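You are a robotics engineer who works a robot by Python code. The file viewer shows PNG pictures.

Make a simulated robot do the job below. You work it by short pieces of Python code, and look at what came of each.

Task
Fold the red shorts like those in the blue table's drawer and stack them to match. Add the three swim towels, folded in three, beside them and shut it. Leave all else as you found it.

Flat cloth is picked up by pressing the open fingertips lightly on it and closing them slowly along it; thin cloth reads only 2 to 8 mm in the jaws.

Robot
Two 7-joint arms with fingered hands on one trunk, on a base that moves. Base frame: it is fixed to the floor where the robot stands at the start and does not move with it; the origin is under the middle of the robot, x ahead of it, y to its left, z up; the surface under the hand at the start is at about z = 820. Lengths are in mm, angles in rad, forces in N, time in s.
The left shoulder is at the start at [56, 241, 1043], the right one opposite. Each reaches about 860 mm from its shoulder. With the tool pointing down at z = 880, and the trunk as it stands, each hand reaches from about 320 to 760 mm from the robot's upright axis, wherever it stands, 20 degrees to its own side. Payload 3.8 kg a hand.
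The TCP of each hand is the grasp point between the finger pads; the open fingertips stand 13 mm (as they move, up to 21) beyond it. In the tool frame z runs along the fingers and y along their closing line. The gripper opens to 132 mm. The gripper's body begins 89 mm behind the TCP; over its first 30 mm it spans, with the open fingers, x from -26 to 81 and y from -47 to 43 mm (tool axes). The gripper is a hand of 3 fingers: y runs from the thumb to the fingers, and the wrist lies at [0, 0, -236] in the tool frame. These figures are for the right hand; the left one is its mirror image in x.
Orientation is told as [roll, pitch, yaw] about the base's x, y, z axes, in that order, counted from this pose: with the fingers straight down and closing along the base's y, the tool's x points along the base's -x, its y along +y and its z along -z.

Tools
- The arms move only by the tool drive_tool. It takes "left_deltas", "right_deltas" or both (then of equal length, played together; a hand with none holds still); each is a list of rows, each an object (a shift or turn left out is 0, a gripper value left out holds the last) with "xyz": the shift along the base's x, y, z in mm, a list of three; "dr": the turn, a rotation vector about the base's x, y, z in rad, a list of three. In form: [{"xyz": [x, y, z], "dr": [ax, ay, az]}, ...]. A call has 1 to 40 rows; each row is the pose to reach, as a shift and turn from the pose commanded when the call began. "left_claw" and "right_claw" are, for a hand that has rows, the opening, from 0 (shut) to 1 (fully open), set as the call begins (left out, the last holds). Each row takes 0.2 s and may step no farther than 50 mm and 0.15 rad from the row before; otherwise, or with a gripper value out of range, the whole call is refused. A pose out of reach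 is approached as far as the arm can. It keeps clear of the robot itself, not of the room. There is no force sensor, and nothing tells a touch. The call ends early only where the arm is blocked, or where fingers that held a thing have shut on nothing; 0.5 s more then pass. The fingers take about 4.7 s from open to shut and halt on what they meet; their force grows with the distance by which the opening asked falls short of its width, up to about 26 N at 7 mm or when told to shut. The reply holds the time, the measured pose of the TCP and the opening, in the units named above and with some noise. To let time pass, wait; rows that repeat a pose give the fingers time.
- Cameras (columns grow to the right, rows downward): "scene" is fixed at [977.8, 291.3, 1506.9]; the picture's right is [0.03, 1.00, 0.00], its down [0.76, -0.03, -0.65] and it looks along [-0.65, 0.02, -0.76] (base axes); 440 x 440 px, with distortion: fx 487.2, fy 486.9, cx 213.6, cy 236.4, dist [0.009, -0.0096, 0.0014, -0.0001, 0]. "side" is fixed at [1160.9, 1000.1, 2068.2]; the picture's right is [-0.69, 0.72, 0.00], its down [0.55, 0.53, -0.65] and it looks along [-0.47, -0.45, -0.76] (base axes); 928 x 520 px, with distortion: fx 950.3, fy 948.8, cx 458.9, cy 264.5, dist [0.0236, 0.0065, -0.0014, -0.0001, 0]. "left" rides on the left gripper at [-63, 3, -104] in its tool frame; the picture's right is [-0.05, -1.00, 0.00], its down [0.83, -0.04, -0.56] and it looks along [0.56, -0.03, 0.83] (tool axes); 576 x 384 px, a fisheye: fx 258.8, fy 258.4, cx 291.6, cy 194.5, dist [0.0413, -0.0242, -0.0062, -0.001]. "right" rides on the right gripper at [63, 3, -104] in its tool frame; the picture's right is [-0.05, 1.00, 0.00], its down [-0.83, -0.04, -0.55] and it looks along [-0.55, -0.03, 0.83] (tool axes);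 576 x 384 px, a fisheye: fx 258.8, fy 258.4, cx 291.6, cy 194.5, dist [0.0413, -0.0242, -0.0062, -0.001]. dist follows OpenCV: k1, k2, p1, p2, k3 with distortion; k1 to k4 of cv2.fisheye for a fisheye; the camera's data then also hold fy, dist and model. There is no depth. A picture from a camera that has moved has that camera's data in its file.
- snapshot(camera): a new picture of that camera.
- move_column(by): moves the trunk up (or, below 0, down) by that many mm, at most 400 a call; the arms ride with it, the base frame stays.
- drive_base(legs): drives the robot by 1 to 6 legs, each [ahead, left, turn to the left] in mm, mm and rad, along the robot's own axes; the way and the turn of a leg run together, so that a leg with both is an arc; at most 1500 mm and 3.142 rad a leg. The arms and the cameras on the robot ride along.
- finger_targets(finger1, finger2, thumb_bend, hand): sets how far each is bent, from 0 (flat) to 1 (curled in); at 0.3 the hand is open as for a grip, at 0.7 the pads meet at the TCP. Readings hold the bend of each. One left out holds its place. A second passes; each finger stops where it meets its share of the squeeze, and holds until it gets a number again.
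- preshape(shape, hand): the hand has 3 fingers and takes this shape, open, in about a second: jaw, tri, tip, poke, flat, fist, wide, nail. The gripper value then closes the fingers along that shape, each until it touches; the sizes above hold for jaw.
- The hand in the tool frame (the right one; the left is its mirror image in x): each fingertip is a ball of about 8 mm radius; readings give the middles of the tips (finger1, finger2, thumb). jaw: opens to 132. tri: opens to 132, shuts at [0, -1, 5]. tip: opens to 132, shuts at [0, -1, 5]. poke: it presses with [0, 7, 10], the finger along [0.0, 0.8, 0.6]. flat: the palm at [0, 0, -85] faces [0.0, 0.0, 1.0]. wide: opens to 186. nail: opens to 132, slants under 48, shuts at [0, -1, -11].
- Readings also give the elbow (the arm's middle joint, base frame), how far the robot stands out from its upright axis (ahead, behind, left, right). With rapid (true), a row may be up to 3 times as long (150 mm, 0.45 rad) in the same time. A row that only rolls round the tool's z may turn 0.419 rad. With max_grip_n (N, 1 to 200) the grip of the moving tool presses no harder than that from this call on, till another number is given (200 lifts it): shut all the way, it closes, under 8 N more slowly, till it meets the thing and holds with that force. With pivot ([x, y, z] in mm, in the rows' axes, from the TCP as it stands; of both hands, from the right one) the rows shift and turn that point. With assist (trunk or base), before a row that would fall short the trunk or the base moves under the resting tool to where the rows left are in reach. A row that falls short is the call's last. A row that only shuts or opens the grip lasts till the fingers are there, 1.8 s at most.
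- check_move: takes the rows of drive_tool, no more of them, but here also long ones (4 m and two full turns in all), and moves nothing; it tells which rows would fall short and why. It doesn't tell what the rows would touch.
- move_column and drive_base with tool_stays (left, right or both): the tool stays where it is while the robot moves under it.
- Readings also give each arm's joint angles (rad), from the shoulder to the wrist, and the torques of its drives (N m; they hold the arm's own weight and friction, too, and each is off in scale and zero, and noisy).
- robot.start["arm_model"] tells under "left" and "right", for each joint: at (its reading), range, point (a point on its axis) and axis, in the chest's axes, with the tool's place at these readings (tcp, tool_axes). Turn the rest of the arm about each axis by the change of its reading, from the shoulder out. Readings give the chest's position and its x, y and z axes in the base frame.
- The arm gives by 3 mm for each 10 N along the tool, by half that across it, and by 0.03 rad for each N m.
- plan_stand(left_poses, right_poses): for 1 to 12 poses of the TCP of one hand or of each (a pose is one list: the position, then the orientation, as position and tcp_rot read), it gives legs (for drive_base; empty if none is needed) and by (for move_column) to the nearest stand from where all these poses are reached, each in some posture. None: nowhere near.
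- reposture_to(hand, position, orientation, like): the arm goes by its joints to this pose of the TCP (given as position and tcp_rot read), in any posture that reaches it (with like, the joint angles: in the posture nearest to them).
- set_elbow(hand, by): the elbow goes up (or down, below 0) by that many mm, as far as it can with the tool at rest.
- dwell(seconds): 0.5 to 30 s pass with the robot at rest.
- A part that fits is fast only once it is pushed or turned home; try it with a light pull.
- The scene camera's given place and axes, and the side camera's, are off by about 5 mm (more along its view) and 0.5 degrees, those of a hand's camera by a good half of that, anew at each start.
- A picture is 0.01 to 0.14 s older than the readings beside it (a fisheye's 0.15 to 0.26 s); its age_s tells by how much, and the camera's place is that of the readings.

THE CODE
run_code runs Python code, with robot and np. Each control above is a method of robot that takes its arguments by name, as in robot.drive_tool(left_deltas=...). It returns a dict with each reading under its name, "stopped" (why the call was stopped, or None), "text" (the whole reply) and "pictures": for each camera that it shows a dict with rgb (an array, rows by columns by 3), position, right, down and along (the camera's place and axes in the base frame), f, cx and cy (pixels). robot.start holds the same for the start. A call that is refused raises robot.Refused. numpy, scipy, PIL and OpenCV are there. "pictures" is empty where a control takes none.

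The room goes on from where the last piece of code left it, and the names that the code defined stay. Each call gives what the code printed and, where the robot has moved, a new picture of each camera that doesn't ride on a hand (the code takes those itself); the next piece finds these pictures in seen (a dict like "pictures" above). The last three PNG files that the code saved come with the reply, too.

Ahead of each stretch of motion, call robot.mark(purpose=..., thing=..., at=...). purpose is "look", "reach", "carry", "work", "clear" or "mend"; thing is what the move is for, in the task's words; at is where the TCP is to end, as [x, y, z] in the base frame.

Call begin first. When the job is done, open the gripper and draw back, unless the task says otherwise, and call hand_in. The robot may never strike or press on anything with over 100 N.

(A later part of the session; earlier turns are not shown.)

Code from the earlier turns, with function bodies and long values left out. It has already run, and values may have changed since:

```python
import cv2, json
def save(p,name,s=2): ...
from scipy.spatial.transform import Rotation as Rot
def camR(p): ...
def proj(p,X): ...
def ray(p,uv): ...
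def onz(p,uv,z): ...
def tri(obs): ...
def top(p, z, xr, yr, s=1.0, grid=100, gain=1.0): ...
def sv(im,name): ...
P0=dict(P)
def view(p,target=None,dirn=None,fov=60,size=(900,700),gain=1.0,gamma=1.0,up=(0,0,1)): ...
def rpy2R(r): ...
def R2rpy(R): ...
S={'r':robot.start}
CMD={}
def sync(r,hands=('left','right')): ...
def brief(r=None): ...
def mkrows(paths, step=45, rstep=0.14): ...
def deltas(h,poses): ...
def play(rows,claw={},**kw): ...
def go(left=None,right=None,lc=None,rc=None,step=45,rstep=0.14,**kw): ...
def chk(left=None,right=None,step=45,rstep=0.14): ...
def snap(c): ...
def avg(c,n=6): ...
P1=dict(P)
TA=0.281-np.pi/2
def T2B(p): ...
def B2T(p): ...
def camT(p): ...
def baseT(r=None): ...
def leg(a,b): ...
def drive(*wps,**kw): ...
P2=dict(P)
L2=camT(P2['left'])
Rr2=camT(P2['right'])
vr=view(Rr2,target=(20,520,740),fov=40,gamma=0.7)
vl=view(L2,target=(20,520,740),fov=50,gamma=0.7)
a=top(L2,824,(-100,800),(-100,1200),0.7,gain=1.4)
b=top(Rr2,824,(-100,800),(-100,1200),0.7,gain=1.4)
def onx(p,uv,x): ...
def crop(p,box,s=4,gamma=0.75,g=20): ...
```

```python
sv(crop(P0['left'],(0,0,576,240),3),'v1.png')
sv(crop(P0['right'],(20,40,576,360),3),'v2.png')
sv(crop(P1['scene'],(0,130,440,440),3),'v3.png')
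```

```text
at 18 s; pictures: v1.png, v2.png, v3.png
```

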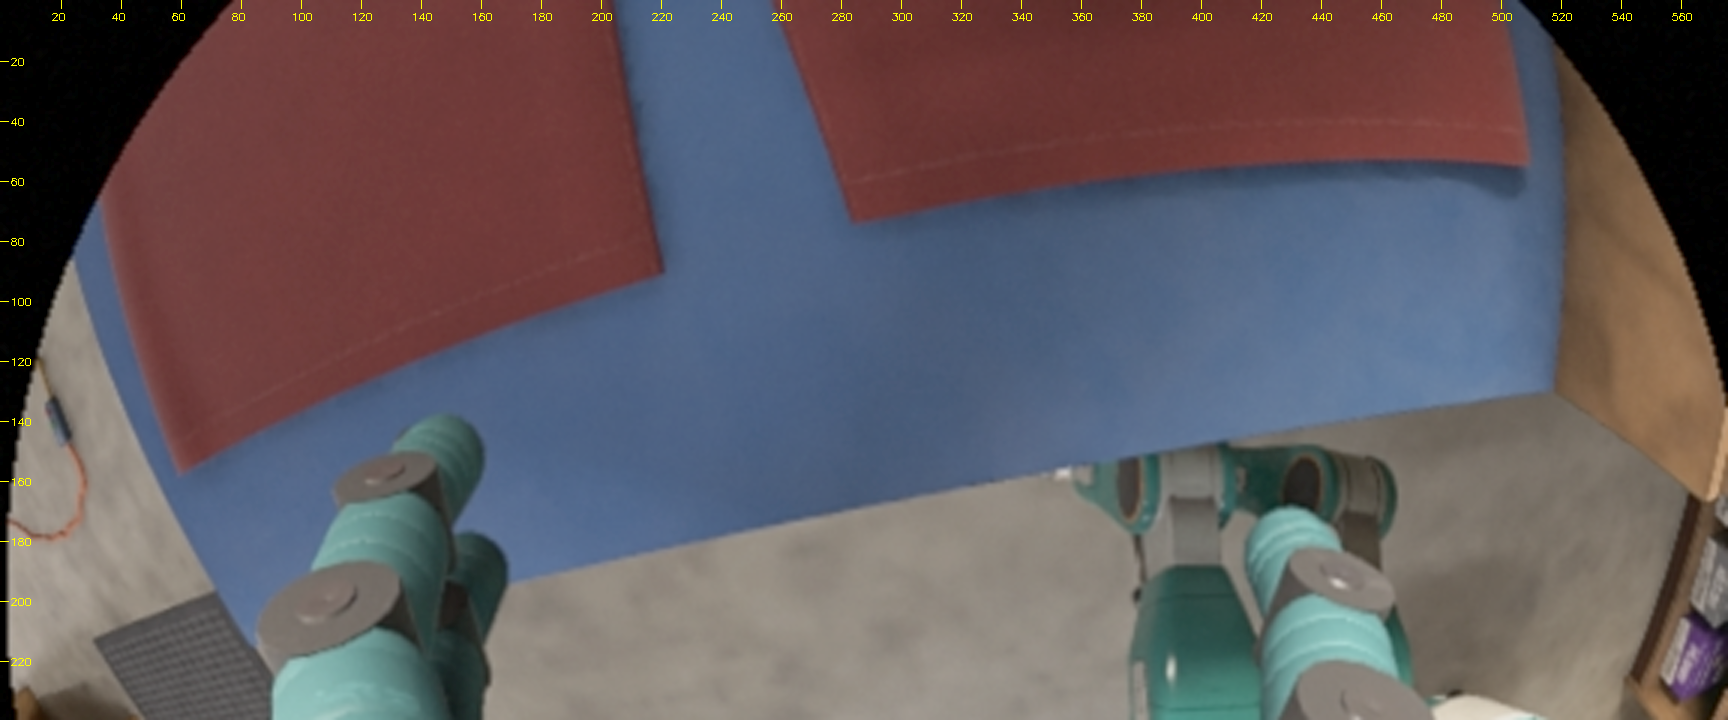

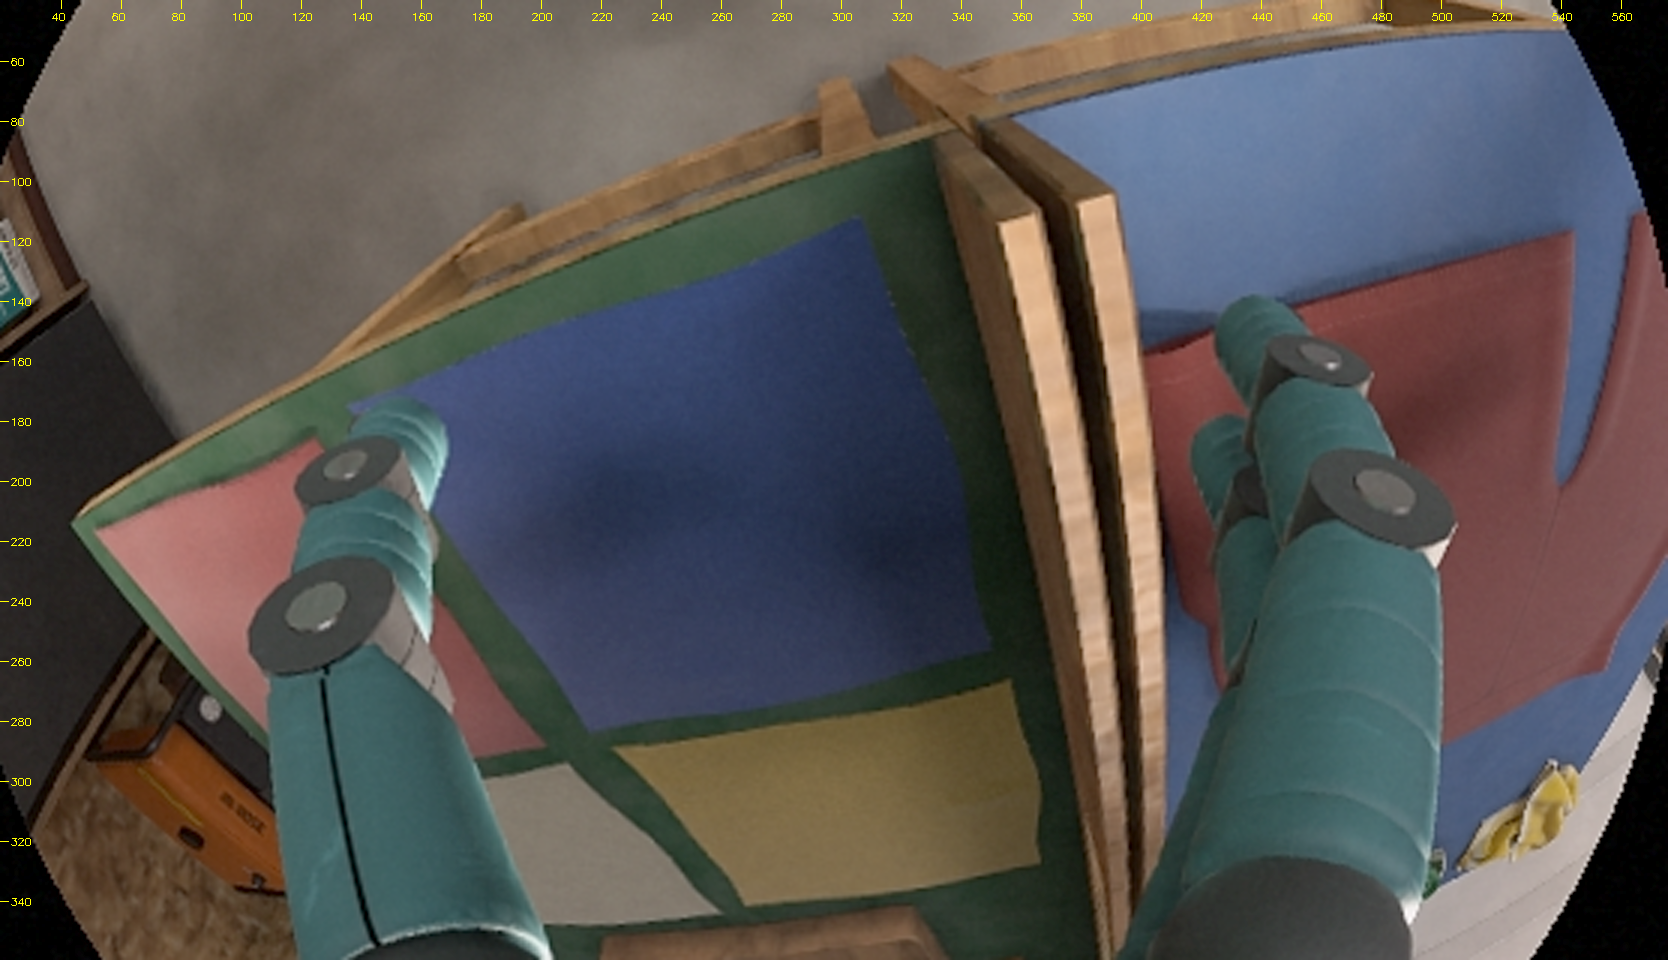

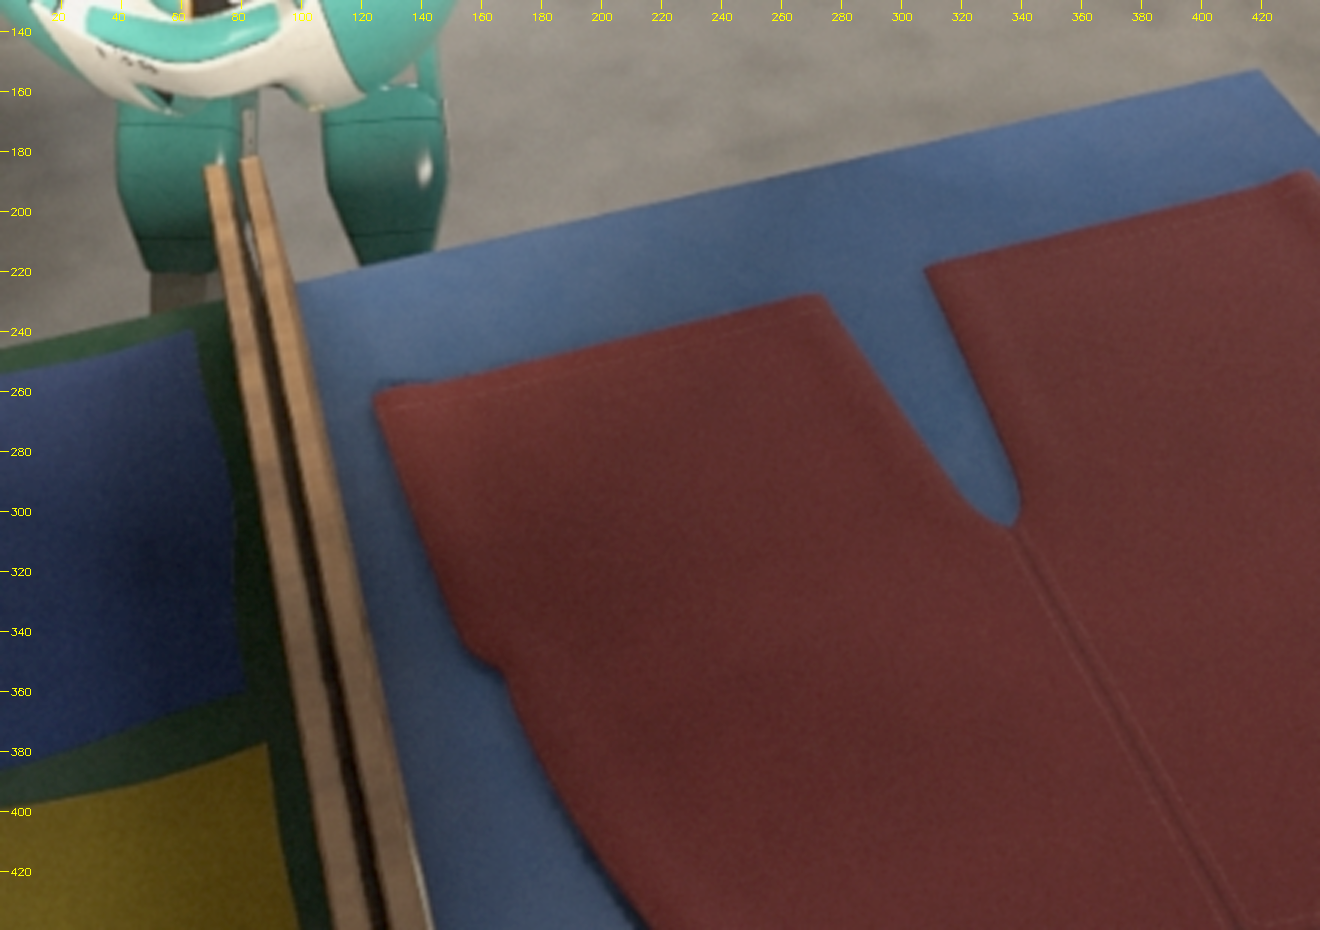

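```python
from scipy.optimize import least_squares
def cp(d,x0,y0,s): return {k:((v[0])/s+x0-.5,(v[1])/s+y0-.5) for k,v in d.items()}
OBS=[]
OBS.append(('left',0,camT(P0['left']),cp(dict(E=(180,474),F=(665,272),G=(853,224),H=(1529,165),B=(1555,391)),0,0,3)))
OBS.append(('right',0,camT(P0['right']),cp(dict(B=(1012,116),G=(1574,230),F=(1634,215),I=(1561,488),gb1=(861,215),gb2=(348,407),gb3=(588,732),gb4=(992,650),gy1=(1012,679),gy2=(611,746),gy3=(744,906),gy4=(1041,863),gr1=(94,528),gr3=(548,747),gg1=(568,763),gc=(72,522),K=(1553,761),M=(1115,195)),20,40,3)))
OBS.append(('scene',0,camT(P1['scene']),cp(dict(A=(1259,69),E=(1308,170),F=(923,268),G=(821,294),H=(373,395),I=(1012,527),gb1=(193,330),gb4=(246,690),gy1=(268,742),M=(259,157)),0,130,3)))
OBS.append(('side',0,camT(P1['side']),cp(dict(A=(1504,534),B=(749,243),E=(1424,613),F=(1088,481),G=(1009,449),H=(719,327),I=(947,639),gb2=(453,142),gb3=(287,314),gy2=(276,330),gy3=(65,531),gr1=(226,47),gr2=(424,133),gr3=(247,303),gr4=(41,200),gg1=(236,319),gc=(211,33),M=(742,154),l1=(480,490),l2=(491,530),l3=(236,849),l4=(216,812)),30,80,2)))
OBS.append(('left',0,camT(P1['left']),cp(dict(C=(268,65),I=(522,673),K=(329,196),l4=(890,245),l3=(867,284),l1=(1002,506),H=(967,936),gy2=(1181,679),gy3=(1118,467),gb3=(1190,699),N=(791,58),W=(527,402)),150,50,3)))
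OBS.append(('right',0,camT(P1['right']),cp(dict(A=(1413,463),E=(1356,519),F=(1266,479),G=(1230,466),gb1=(1000,266),gb2=(613,149),gb3=(526,472),gb4=(834,518),gy1=(824,541),gy2=(528,489),gy3=(473,652),gy4=(709,681),gr1=(98,86),gr2=(556,151),gr3=(473,469),gr4=(136,415),gg1=(474,490),gc=(53,63),M=(1170,385)),100,20,3)))
OBS.append(('right',1,camT(P2['right']),cp(dict(A=(74,111),E=(272,258),F=(161,557),G=(146,609),H=(105,753),I=(404,657),K=(1057,684),l2=(375,867),l1=(370,917),l4=(631,957),l3=(631,912),N=(892,990),W=(665,729),h1=(817,280),h0=(790,304)),140,70,4)))
OBS.append(('left',1,camT(P2['left']),cp(dict(C=(74,655),K=(659,643),l4=(804,168),l3=(784,215),l1=(1060,286),l2=(1038,327),I=(1163,637),G=(1272,670),F=(1288,735),H=(1213,477),B=(1256,489),N=(410,26),h1=(1026,1085),h0=(1026,1048)),240,50,4)))
def adj(p,dr,dp,own=True):
    q=dict(p);R=camR(p);R2=Rot.from_rotvec(dr).as_matrix()@R
    q['right'],q['down'],q['along']=R2;q['position']=np.array(p['position'])+np.array(dp)@R;return q
def BA(OBS,flat=('A','B','C','gc'),verbose=True):
    names=sorted({k for o in OBS for k in o[3]});names=[n for n in names if sum(n in o[3] for o in OBS)>1]
    X0=np.array([tri([(o[2],o[3][n]) for o in OBS if n in o[3]])[0] for n in names])
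    cams=['left','right','scene','side'];nb=max(o[1] for o in OBS)+1
    def unpack(x):
        c=x[:24].reshape(4,6);e=x[24:24+6*len(OBS)].reshape(-1,6);i=24+6*len(OBS);b=x[i:i+3*nb].reshape(-1,3);i+=3*nb
        return c,e,b,x[i],x[i+1:].reshape(-1,3)
    def cam(i,c,e,b):
        o=OBS[i];k=cams.index(o[0]);q=adj(o[2],(c[k,:3]+e[i,:3])*1e-3,c[k,3:]+e[i,3:])
        Rz=Rot.from_euler('z',b[o[1],2]*1e-3).as_matrix();pv=np.array(o[2]['position'])
        q['position']=q['position']+[b[o[1],0],b[o[1],1],0]
        for kk in ('right','down','along'): q[kk]=Rz@q[kk]
        return q
    def res(x,det=False):
        c,e,b,zt,X=unpack(x);out=[];D=[]
        for i,o in enumerate(OBS):
            ks=[n for n in o[3] if n in names];uv=proj(cam(i,c,e,b),X[[names.index(n) for n in ks]])-np.array([o[3][n] for n in ks])
            out.append(uv.ravel()/0.6);D.append((o[0],{n:tuple(u.round(1)) for n,u in zip(ks,uv) if np.linalg.norm(u)>1.2},np.sqrt((uv**2).mean()).round(2)))
        if det: return D
        out.append((c/np.array([[5,5,5,2,2,2]]*2+[[8,8,8,4,4,6]]*2)).ravel())
        out.append((e/np.array([[3,3,3,2,2,2] if o[0] in('left','right') else [.1]*6 for o in OBS])).ravel())
        out.append((b/np.array([[.1,.1,.1]]+[[4,4,4]]*(nb-1))).ravel())
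        out.append(np.array([X[names.index(n),2]-zt for n in flat if n in names])/0.5)
        out.append(np.array([X[names.index(n),2]-zt-1.5 for n in names if n[0]=='g' and n!='gc'])/1.5)
        return np.concatenate(out)
    x0=np.r_[np.zeros(24+6*len(OBS)+3*nb),822,X0.ravel()]
    s=least_squares(res,x0,loss='soft_l1');c,e,b,zt,X=unpack(s.x)
    if verbose:
        print('cams',c.round(1));print('base',b.round(1),'zt',zt);print(e.round(1))
        for d in res(s.x,True):print(d)
        for n,v in zip(names,X):print(n,v.round(1),end='; ')
    return dict(zip(cams,c)),dict(zip(names,X)),zt,[cam(i,c,e,b) for i in range(len(OBS))]
CAL,LM,ZT,CC=BA(OBS)
```

```text
cams [[ 0.6 -4.6  0.1  2.5  0.8 -2.4]
 [-3.3  0.7  1.1  0.1 -0.4  3.1]
 [ 1.7 -2.4  1.9  2.3 -0.2  3.3]
 [ 1.3 -1.6 -2.8  2.   0.7 -5.6]]
base [[ 0.   0.  -0. ]
 [-1.2 -0.3  0.6]] zt 820.8260271486649
[[-0.1  6.2 -1.  -0.1  0.5 -0.3]
 [ 3.6  4.9  3.6 -0.2 -0.4  0.9]
 [ 0.  -0.   0.   0.  -0.   0. ]
 [ 0.  -0.  -0.   0.   0.  -0. ]
 [ 1.1 -2.4  0.2  1.3  0.7 -0.2]
 [-1.6 -1.7 -4.1 -0.4 -0.   0.7]
 [-2.4 -0.8  0.5  0.7  0.   0.2]
 [-0.7 -2.8  0.8  0.7 -0.3 -1.1]]
('left', {}, np.float64(0.51))
('right', {}, np.float64(0.25))
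('scene', {}, np.float64(0.23))
('side', {}, np.float64(0.24))
('left', {}, np.float64(0.27))
('right', {}, np.float64(0.28))
('right', {}, np.float64(0.22))
('left', {'H': (np.float64(-0.3), np.float64(-1.2))}, np.float64(0.39))
A [ -7.5  -3.  820.8]; B [690.4  -8.2 821. ]; C [-1.0000e-01  1.0944e+03  8.2090e+02]; E [ 27.9 105.1 827.5]; F [308.9 103.4 823.2]; G [378.6 103.2 823.3]; H [659.1 100.7 827.8]; I [345.2 293.5 823.1]; K [141.8 778.3 825.8]; M [691.   -6.2 931.5]; N [ 700.7 1091.4  931.5]; W [346.1 520.3 826. ]; gb1 [755.2  11.5 821.4]; gb2 [1007.4    7.5  822.1]; gb3 [1008.9  256.4  822.3]; gb4 [757.2 260.8 822.3]; gc [1316.8  -12.8  820.8]; gg1 [1042.9  283.6  822.7]; gr1 [1287.    -0.   823.1]; gr2 [1036.3   12.9  824.1]; gr3 [1046.6  263.7  822.3]; gr4 [1298.5  249.   822.4]; gy1 [750.9 291.4 821.6]; gy2 [1004.4  276.5  821.4]; gy3 [1017.   525.7  822. ]; gy4 [763.5 539.1 822.6]; h0 [  3.  402.4 719.4]; h1 [-24.3 402.8 722.9]; l1 [692.2 391.7 917.8]; l2 [692.2 390.8 864.6]; l3 [693.6 692.5 864.9]; l4 [694.3 692.  917.8];
at 18 s; pictures: none, as the robot has not moved
```

```python
TO=T2B([-7.5,-3,0]);TA=TA-0.007;TR=Rot.from_euler('z',TA).as_matrix();ZT=820.8
def cal(p,c): return adj(camT(p),CAL[c][:3]*1e-3,CAL[c][3:])
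def look(c,n=4): return cal(avg(c,n),c)
def Rzy(z,y):
    z=np.array(z,float);z/=np.linalg.norm(z);y=np.array(y,float);y-=z*(y@z);y/=np.linalg.norm(y);return np.c_[np.cross(y,z),y,z]
def RT(yaw=0,pitch=0,roll=0): return rpy2R(np.radians([roll,pitch,yaw]))
def W(p,R=None,step=None):
    w=(T2B(p),None if R is None else TR@R)
    return w+((step,) if step else ())
def poseT(h,r=None):
    r=r or S['r'];return B2T(r[h+'_position']),TR.T@rpy2R(r[h+'_tcp_rot'])
def cmdT(h): return B2T(CMD[h][0]),TR.T@CMD[h][1]
def mark(purpose,thing,atT): robot.mark(purpose=purpose,thing=thing,at=[round(float(v),1) for v in T2B(atT)])
def brief(r=None):
    r=r or S['r']
    print('t',r['time_s'],'stopped',r['stopped'],'baseT',baseT(r).round(3),'trunk',r['trunk travel left (down, up)'],'out',r['stands out'])
    for h in ('left','right'):
        p,R=poseT(h,r);print(h,p.round(1),'z',R[:,2].round(2),'y',R[:,1].round(2),'w',r[h+'_width'],'bend',r[h+'_bend'],'q',r[h+'_joint angles'],'elb',B2T(r[h+'_elbow']).round(0))
AM=robot.start['arm_model']
def fk(h,q,full=False):
    m=AM[h];R=np.eye(3);t=np.zeros(3);pts=[];ax=[]
    for i in range(7):
        p=np.array(m['point'][i]);a=np.array(m['axis'][i]);a=a/np.linalg.norm(a)
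        pts.append(R@p+t);ax.append(R@a)
        Ri=Rot.from_rotvec(a*(q[i]-m['at'][i])).as_matrix();t=R@(p-Ri@p)+t;R=R@Ri
    p=R@np.array(m['tcp'])+t;Rt=R@np.array(m['tool_axes']).T
    return (p,Rt,np.array(pts),np.array(ax)) if full else (p,Rt)
def chestT(r=None):
    r=r or S['r'];return B2T(r['chest position']),TR.T@np.array(r['chest axes']).T
for h in ('left','right'):
    c,Rc=chestT();p,R=fk(h,S['r'][h+'_joint angles']);print(h,(Rc@p+c).round(1),poseT(h)[0].round(1),Rot.from_matrix(Rc@R@poseT(h)[1].T).magnitude())
brief()
for h in ('left','right'):
  for tilt,yw in ((0,0),(15,0),(15,20)):
    yw=np.radians(-yw if h=='left' else yw);t=np.radians(tilt)
    Rg=Rzy([np.cos(t)*np.cos(yw),np.cos(t)*np.sin(yw),-np.sin(t)],[0,0,1])
    print(h,tilt,yw)
    chk(**{h:[W([-110,472,760],Rg),W([-20,472,721],Rg),W([-340,472,721],Rg)]})
```

```text
left [-198.1  963.9 1200.3] [-197.5  963.7 1200.1] 0.001946162994054877
right [-209.8  143.7 1130.1] [-209.3  143.5 1130. ] 0.001567173796013652
t 18.5 stopped None baseT [-6.11466e+02  3.94221e+02  2.20000e-02] trunk [-340.0, 142.0] out [470.0, 280.0, 640.0, 570.0]
left [-197.5  963.7 1200.1] z [ 0.89  0.34 -0.31] y [-0.36  0.93  0.  ] w 131.9 bend [0.3, 0.3, 0.3] q [-0.599, 1.443, 1.885, 2.047, -1.864, 1.23, -0.925] elb [-624.  953. 1080.]
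right [-209.3  143.5 1130. ] z [ 0.25  0.16 -0.95] y [-0.54  0.84 -0.  ] w 131.9 bend [0.3, 0.3, 0.3] q [2.346, 1.63, -0.853, 1.953, 2.128, -1.925, -1.038] elb [-375. -102. 1170.]
left 0 0.0
26 rows: left hand would fall short: row 4, 5, 6, 7, 8, 9, 10, 11, 12, 13, 14, 15, 16, 17, 18, 19, 20, 21, 22, 23, 24, 25, 26 (row 4: joint 4 at its end (1 is at the shoulder); short by 35.0 mm and 0.087 rad; another posture of the arm reaches the last pose; with assist the robot looks for a place from which the rows are in reach)
left fingertips at the last pose, as now bent (base frame): [[518.0, 1217.0, 795.0], [541.0, 1223.0, 795.0], [529.0, 1221.0, 646.0]]
left 15 0.0
26 rows: left hand would fall short: row 4, 5, 6, 7, 8, 9, 10, 11, 12, 13, 14, 15, 16, 17, 18, 19, 20, 21, 22, 23, 24, 25, 26 (row 4: joint 4 at its end (1 is at the shoulder); short by 20.0 mm and 0.052 rad; the last pose is in reach with the trunk moved by 50.0 mm; with assist the robot looks for a place from which the rows are in reach)
left fingertips at the last pose, as now bent (base frame): [[523.0, 1198.0, 791.0], [546.0, 1205.0, 791.0], [523.0, 1240.0, 647.0]]
left 15 -0.3490658503988659
26 rows: left hand would fall short: row 4, 5, 6, 7, 8, 9, 10, 11, 12, 13, 14, 15, 16, 17, 18, 19, 20, 21, 22, 23, 24, 25, 26 (row 4: joint 4 at its end (1 is at the shoulder); short by 20.0 mm and 0.052 rad; another posture of the arm reaches the last pose; with assist the robot looks for a place from which the rows are in reach)
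left fingertips at the last pose, as now bent (base frame): [[514.0, 1202.0, 791.0], [538.0, 1200.0, 791.0], [529.0, 1240.0, 647.0]]
right 0 0.0
28 rows: right hand would fall short: row 6, 7, 8, 9, 10, 11, 12, 13, 14, 15, 16, 17, 18, 19, 20, 21, 22, 23, 24, 25, 26, 27, 28 (row 6: joint 4 at its end (1 is at the shoulder); short by 16.0 mm and 0.07 rad; another posture of the arm reaches the last pose; with assist the robot looks for a place from which the rows are in reach)
right fingertips at the last pose, as now bent (base frame): [[541.0, 1223.0, 795.0], [517.0, 1216.0, 795.0], [529.0, 1221.0, 646.0]]
right 15 0.0
27 rows: right hand would fall short: row 6, 7, 8, 9, 10, 11, 12, 13, 14, 15, 16, 17, 18, 19, 20, 21, 22, 23, 24, 25, 26, 27 (row 6: joint 4 at its end (1 is at the shoulder); short by 7.0 mm and 0.035 rad; the last pose is in reach with the trunk moved by 100.0 mm; with assist the robot looks for a place from which the rows are in reach)
right fingertips at the last pose, as now bent (base frame): [[546.0, 1205.0, 791.0], [523.0, 1198.0, 791.0], [523.0, 1240.0, 648.0]]
right 15 0.3490658503988659
25 rows: right hand would fall short: row 7, 8, 9, 10, 11, 12, 13, 14, 15, 23, 24, 25 (row 7: joint 4 at its end (1 is at the shoulder); short by 23.0 mm and 0.087 rad; no clear posture reaches the last pose from here; it does with the base -71.0 mm ahead and 71.0 to the left; it does with the tool turned by [0.087, -0.105, 0.506] rad about the base axes; with assist the robot looks for a place from which the rows are in reach)
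right fingertips at the last pose, as now bent (base frame): [[551.0, 1212.0, 791.0], [532.0, 1198.0, 791.0], [519.0, 1237.0, 648.0]]
at 18 s; pictures: scene, side
```

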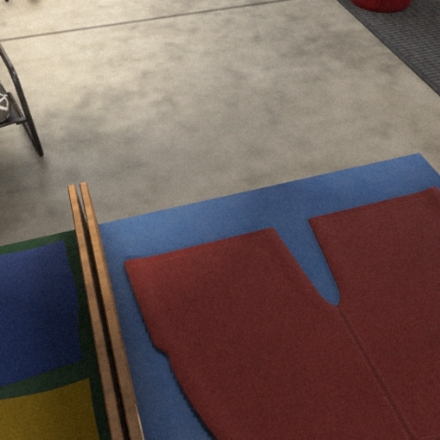

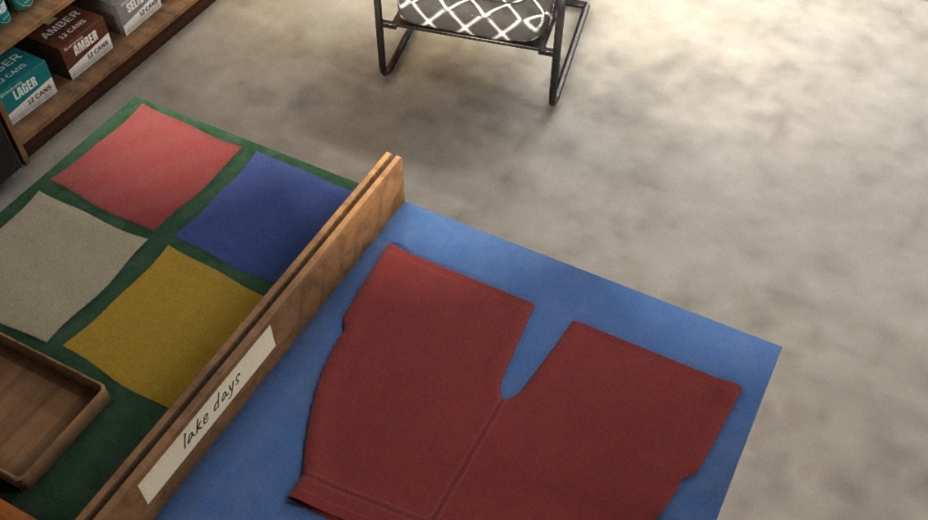

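```python
def chk(left=None,right=None,step=45,rstep=0.14,quiet=False):
    paths={h:v for h,v in (('left',left),('right',right)) if v is not None}
    rows=mkrows(paths,step,rstep);return chkrows(rows,quiet)
import re
def chkrows(rows,quiet=False):
    n=len(next(iter(rows.values())))
    if n>40:
        idx=np.unique(np.linspace(0,n-1,40).round().astype(int));rows={h:[rows[h][i] for i in idx] for h in rows}
    r=robot.check_move(**{h+'_deltas':deltas(h,rows[h]) for h in rows})
    t=' | '.join(l for l in r['text'].split('\n') if 'fingertips at' not in l)
    t=t.replace('; with assist the robot looks for a place from which the rows are in reach','')
    if not quiet: print(n,'rows:',t)
    return 'every row is in reach' in t
for h in ('left','right'):
  for tilt,yw in ((15,0),(15,15),(20,25)):
    yw=np.radians(-yw if h=='left' else yw);t=np.radians(tilt)
    Rg=Rzy([np.cos(t)*np.cos(yw),np.cos(t)*np.sin(yw),-np.sin(t)],[0,0,1])
    print(h,tilt,yw)
    Rm=Rot.from_rotvec(0.6*Rot.from_matrix(Rg@poseT(h)[1].T).as_rotvec()).as_matrix()@poseT(h)[1]
    via=[-30,700,1020] if h=='left' else [-30,300,1000]
    chk(**{h:[W(via,Rm),W([-80,472,770],Rg),W([-14,472,721],Rg),W([-330,472,721],Rg)]})
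print(robot.plan_stand(left_poses=[list(T2B([x,472,721]))+list(R2rpy(TR@Rzy([.966,0,-.259],[0,0,1]))) for x in (-14,-170,-330)])['text'])
```

```text
left 15 0.0
27 rows: left hand would fall short: row 11, 12, 13, 14, 15, 16, 17, 18, 19, 20, 21, 22, 23, 24, 25, 26, 27 (row 11: joint 5 at its end (1 is at the shoulder); short by 36.0 mm and 0.07 rad; the last pose is in reach with the trunk moved by 50.0 mm)
left 15 -0.2617993877991494
27 rows: left hand would fall short: row 10, 11, 12, 13, 14, 15, 16, 17, 18, 19, 20, 21, 22, 23, 24, 25, 26, 27 (row 10: joint 5 at its end (1 is at the shoulder); short by 5.0 mm and 0.017 rad; another posture of the arm reaches the last pose)
left 20 -0.4363323129985824
27 rows: left hand would fall short: row 15, 16, 17, 18, 19, 20, 21, 22, 23, 24, 25, 26, 27 (row 15: joint 5, 7 at its end (1 is at the shoulder); short by 11.0 mm and 0.017 rad; the last pose is in reach with the trunk moved by 50.0 mm)
right 15 0.0
27 rows: right hand would fall short: row 26, 27 (row 26: the arm would meet the robot's body; short by 25.0 mm and 0.0 rad; the last pose is in reach with the trunk moved by 100.0 mm)
right 15 0.2617993877991494
26 rows: right hand would fall short: row 25, 26 (row 25: the arm would meet the robot's body; short by 41.0 mm and 0.0 rad; the last pose is in reach with the trunk moved by 100.0 mm)
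right 20 0.4363323129985824
25 rows: right hand would fall short: row 24, 25 (row 24: the arm would meet the robot's body; short by 32.0 mm and 0.0 rad; the last pose is in reach with the trunk moved by 100.0 mm)
legs: [[0.0, -75.0, 0.0]]
by: 0.0
at 18 s; pictures: scene, side
```

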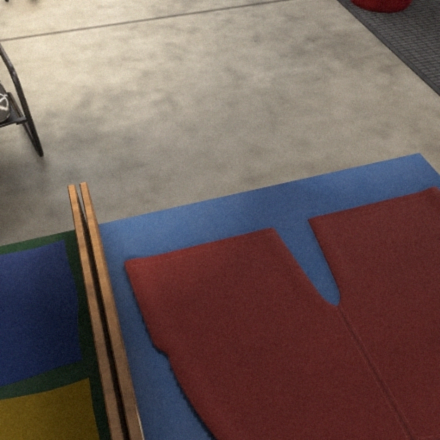

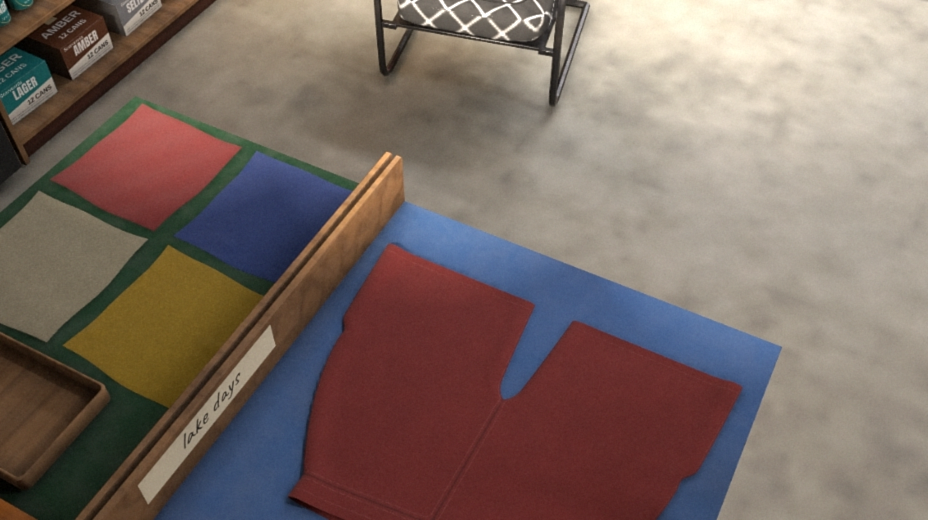

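```python
def smooth(rows,it=1):
    out={}
    for h,L in rows.items():
        Pn=np.array([CMD[h][0]]+[p for p,R in L])
        for k in range(it): Pn[1:-1]=(Pn[:-2]+2*Pn[1:-1]+Pn[2:])/4
        out[h]=[(Pn[i+1],L[i][1]) for i in range(len(L))]
    return out
def go(left=None,right=None,lc=None,rc=None,step=45,rstep=0.14,sm=0,test=True,**kw):
    paths={h:v for h,v in (('left',left),('right',right)) if v is not None}
    claw={h:v for h,v in (('left',lc),('right',rc)) if v is not None}
    rows=mkrows(paths,step,rstep)
    if sm: rows=smooth(rows,sm)
    if test and not chkrows(rows,True):
        chkrows(rows);raise RuntimeError('not in reach')
    return play(rows,claw,**kw)
def blend(Ra,Rb,t): return Rot.from_rotvec(t*Rot.from_matrix(Rb@Ra.T).as_rotvec()).as_matrix()@Ra
t=np.radians(15);Rh=Rzy([np.cos(t),0,-np.sin(t)],[0,0,1])
Rl=RT(0,-35)
mark('reach',"blue table's drawer",[-70,474,737])
r=go(left=[W([-150,800,1150],blend(poseT('left')[1],Rl,0.6)),W([-130,680,1080],Rl)],
     right=[W([-60,310,1000],blend(poseT('right')[1],Rh,0.6)),W([-75,474,738],Rh)],rc=0.27,sm=2)
brief();print(r['right_fingertips'])
L3=look('left');R3=look('right')
save(L3,'l.png');save(R3,'r.png')
```

```text
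t 22.4 stopped None baseT [-6.11535e+02  3.94345e+02  2.20000e-02] trunk [-340.0, 142.0] out [560.0, 280.0, 570.0, 310.0]
left [-130.1  680.7 1079.3] z [ 0.57  0.   -0.82] y [-0.  1. -0.] w 131.9 bend [0.3, 0.3, 0.3] q [-0.724, 2.129, 1.927, 2.018, -1.51, 1.569, -0.618] elb [-426.  906. 1159.]
right [-75.5 474.4 737.9] z [ 0.97 -0.   -0.26] y [0.26 0.   0.97] w 35.9 bend [0.6, 0.6, 0.59] q [1.463, 0.305, -1.459, 1.73, -0.365, -1.773, 1.707] elb [-259.  182.  840.]
[[11.4, 24.7, 5.4], [-12.0, 24.2, 5.1], [0.8, -27.4, 4.1]]
at 22 s; pictures: scene, side, l.png, r.png
```

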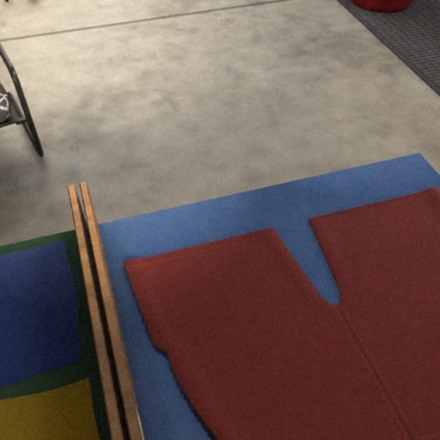

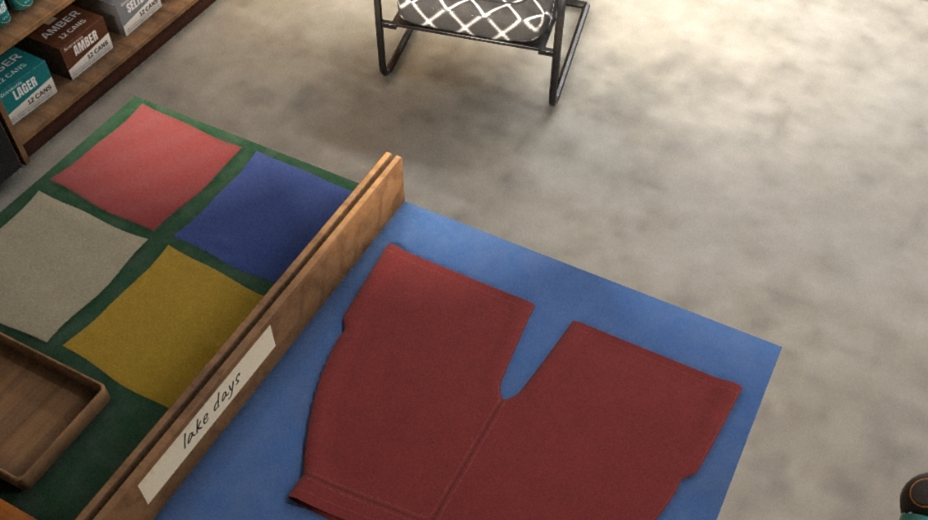

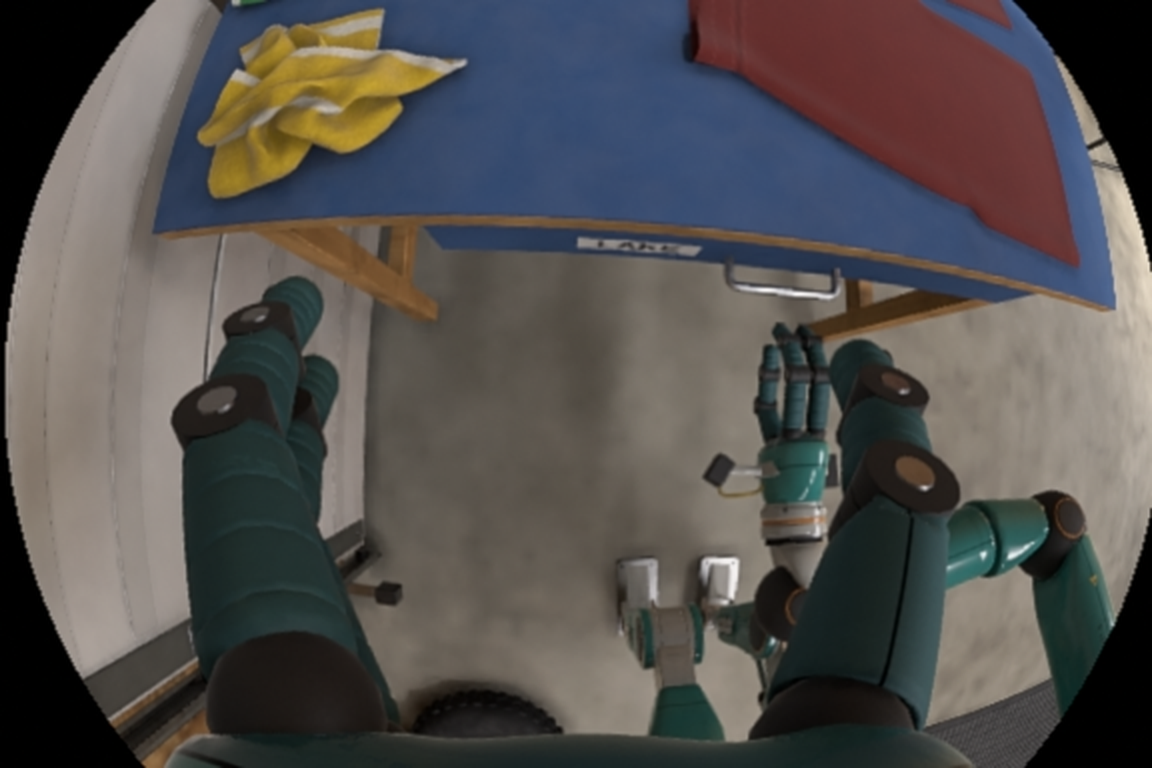

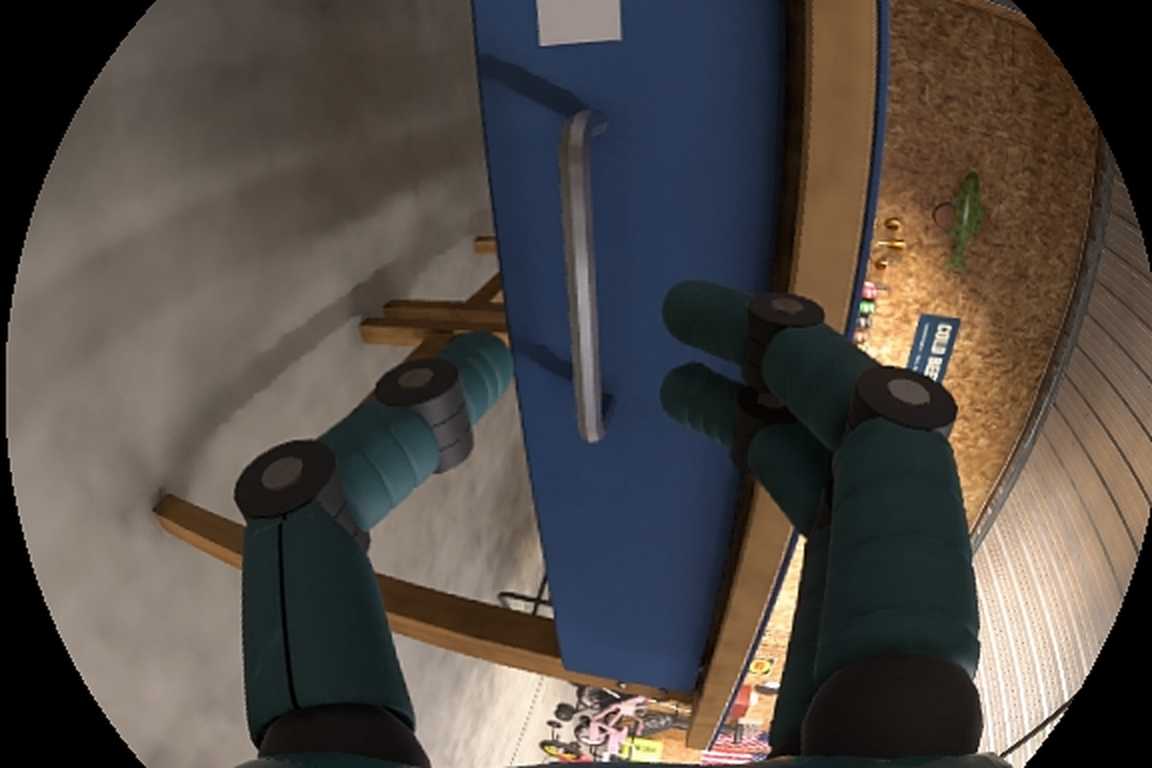

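```python
def h2(u,v,s=2): return (u/s-.5,v/s-.5)
print(tri([(L3,h2(731,286)),(R3,h2(578,122))]))
print(tri([(L3,h2(835,296)),(R3,h2(592,436))]))
print(tri([(L3,h2(731,262)),(R3,h2(598,124))]))
print(tri([(L3,h2(837,271)),(R3,h2(606,405))]))
print(onz(L3,[h2(153,233),h2(1115,309)],ZT))
print('wheel',onz(L3,[h2(490,690)],100),'feet',onz(L3,[h2(640,557),h2(720,557)],20))
```

```text
(array([-20.28002458, 524.94075952, 723.05183973]), [0.7267434802219799, 0.7267434802218526])
(array([-19.20037607, 408.50781364, 721.89164044]), [0.40775766708485733, 0.40775766708481903])
(array([  4.5411997 , 523.44169286, 722.47228404]), [2.013135104444518, 2.013135104444612])
(array([  8.41634097, 404.39321826, 720.93273771]), [0.6242784939102244, 0.6242784939102715])
[[9.26496541e-01 1.09236613e+03 8.20800000e+02]
 [3.56387282e+00 2.33718612e-02 8.20800000e+02]]
wheel [[-833.49143043  831.76641057  100.        ]] feet [[-501.84254517  489.81747745   20.        ]
 [-502.01135961  292.62189382   20.        ]]
at 22 s; pictures: none, as the robot has not moved
```

```python
mark('reach',"blue table's drawer",[-15,467,721])
go(right=[W([-15,467,721],Rh,22)])
r=go(right=[W([-15,467,721],Rh)],rc=0.0);brief()
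mark('work',"blue table's drawer",[-275,467,721])
r=go(right=[W([-35,467,721],Rh,10),W([-275,467,721],Rh,25)]);brief()
L4=look('left');R4=look('right')
save(L4,'l.png');save(R4,'r.png')
```

```text
t 26.0 stopped None baseT [-6.11219e+02  3.94360e+02  2.20000e-02] trunk [-340.0, 142.0] out [620.0, 280.0, 570.0, 310.0]
left [-128.2  680.8 1078.4] z [ 0.57  0.   -0.82] y [-0.  1. -0.] w 131.9 bend [0.3, 0.3, 0.3] q [-0.723, 2.129, 1.927, 2.018, -1.508, 1.571, -0.618] elb [-426.  906. 1159.]
right [ -8.5 466.1 718.2] z [ 0.96 -0.   -0.26] y [0.26 0.   0.96] w 2.4 bend [0.72, 0.72, 0.69] q [1.491, 0.337, -1.431, 1.543, -0.323, -1.566, 1.752] elb [-251.  177.  851.]
12 rows: right hand would fall short: row 12 (row 12: the arm would meet the robot's body; short by 10.0 mm and 0.0 rad; the last pose is in reach with the trunk moved by 50.0 mm)
Traceback (most recent call last):
  File "code19", line 6, in <module>
    r=go(right=[W([-35,467,721],Rh,10),W([-275,467,721],Rh,25)]);brief()
  File "code17", line 15, in go
    chkrows(rows);raise RuntimeError('not in reach')
                  ^^^^^^^^^^^^^^^^^^^^^^^^^^^^^^^^^^
RuntimeError: not in reach
at 26 s; pictures: scene, side
```

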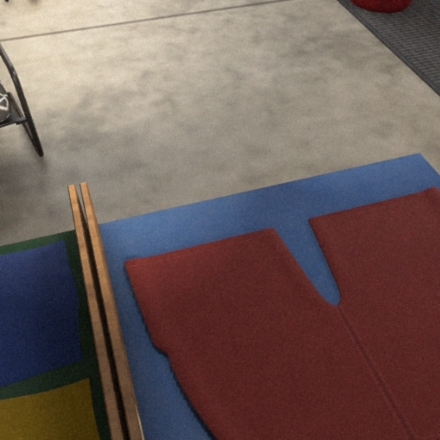

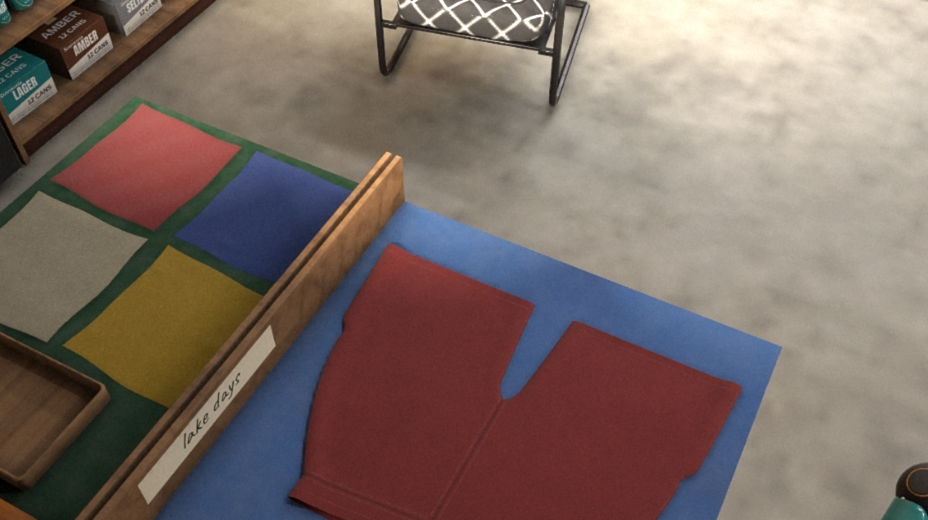

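```python
mark('work',"blue table's drawer",[-255,467,721])
r=go(right=[W([-35,467,721],Rh,10),W([-255,467,721],Rh,25)]);brief()
L4=look('left');R4=look('right')
save(L4,'l.png');save(R4,'r.png')
```

```text
t 28.7 stopped None baseT [-6.11535e+02  3.94345e+02  2.20000e-02] trunk [-340.0, 142.0] out [520.0, 280.0, 570.0, 310.0]
left [-128.6  681.  1078.9] z [ 0.57  0.   -0.82] y [-0.  1. -0.] w 131.9 bend [0.3, 0.3, 0.3] q [-0.724, 2.129, 1.925, 2.019, -1.51, 1.567, -0.616] elb [-426.  906. 1160.]
right [-248.   467.6  716.8] z [ 0.96 -0.   -0.26] y [0.26 0.   0.96] w 0.6 bend [0.73, 0.73, 0.69] q [1.011, 0.145, -1.522, 1.932, -0.906, -1.977, 1.429] elb [-384.  187.  738.]
at 29 s; pictures: scene, side, l.png, r.png
```

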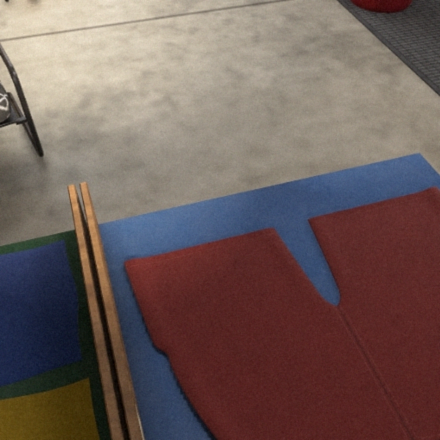

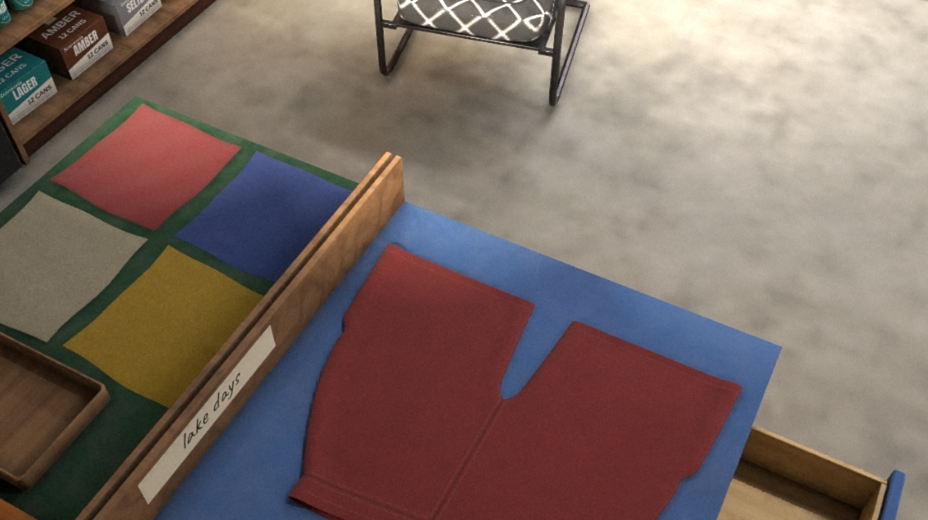

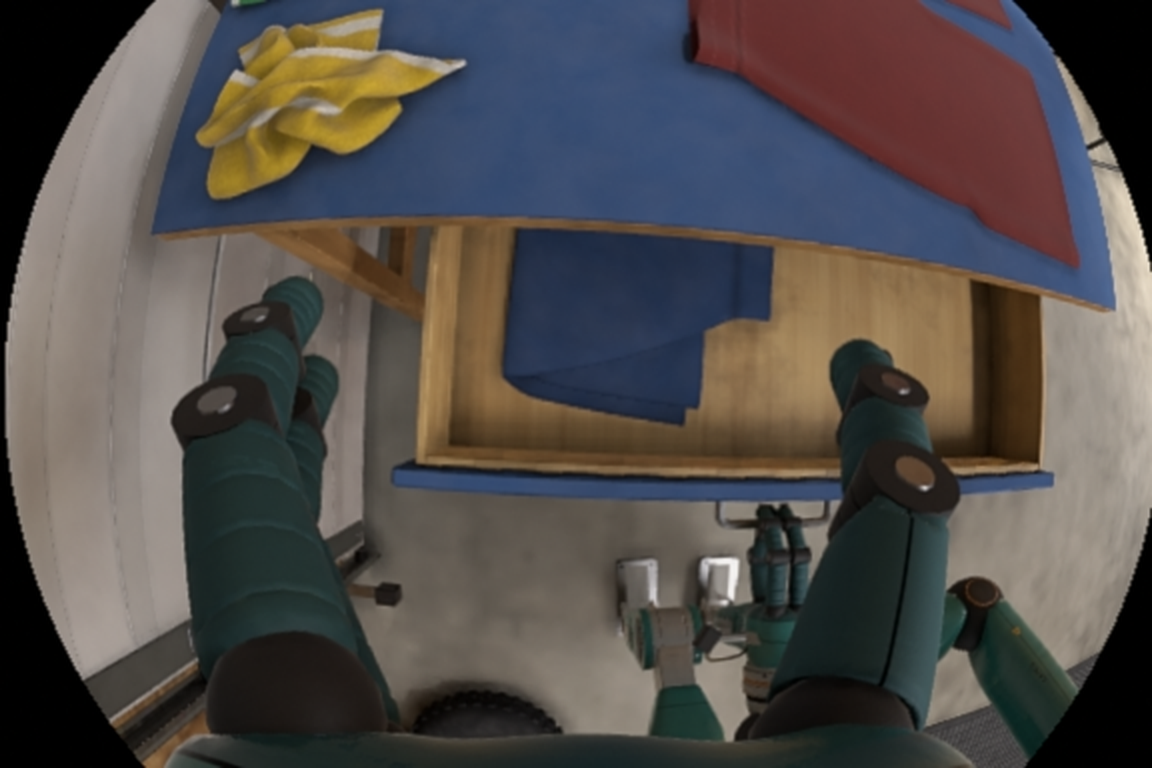

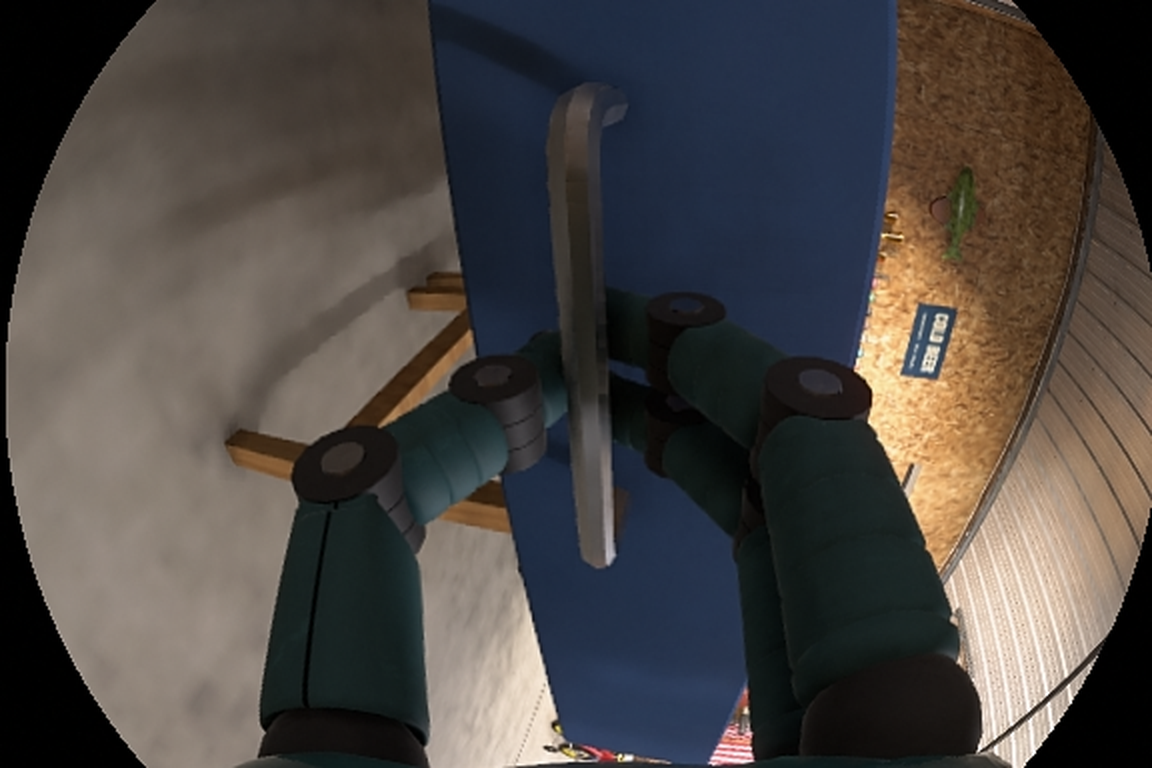

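```python
L4=look('left',8)
sv(top(L4,685,(-300,120),(80,880),2.0,gain=2.0),'t1.png')
sv(crop(L4,(230,100,410,230),8,gamma=0.55),'v1.png')
print(S['r']['right_joint torques'])
```

```text
[5.23, -5.91, 1.37, 8.53, -3.51, -0.54, 0.08]
at 29 s; pictures: t1.png, v1.png
```

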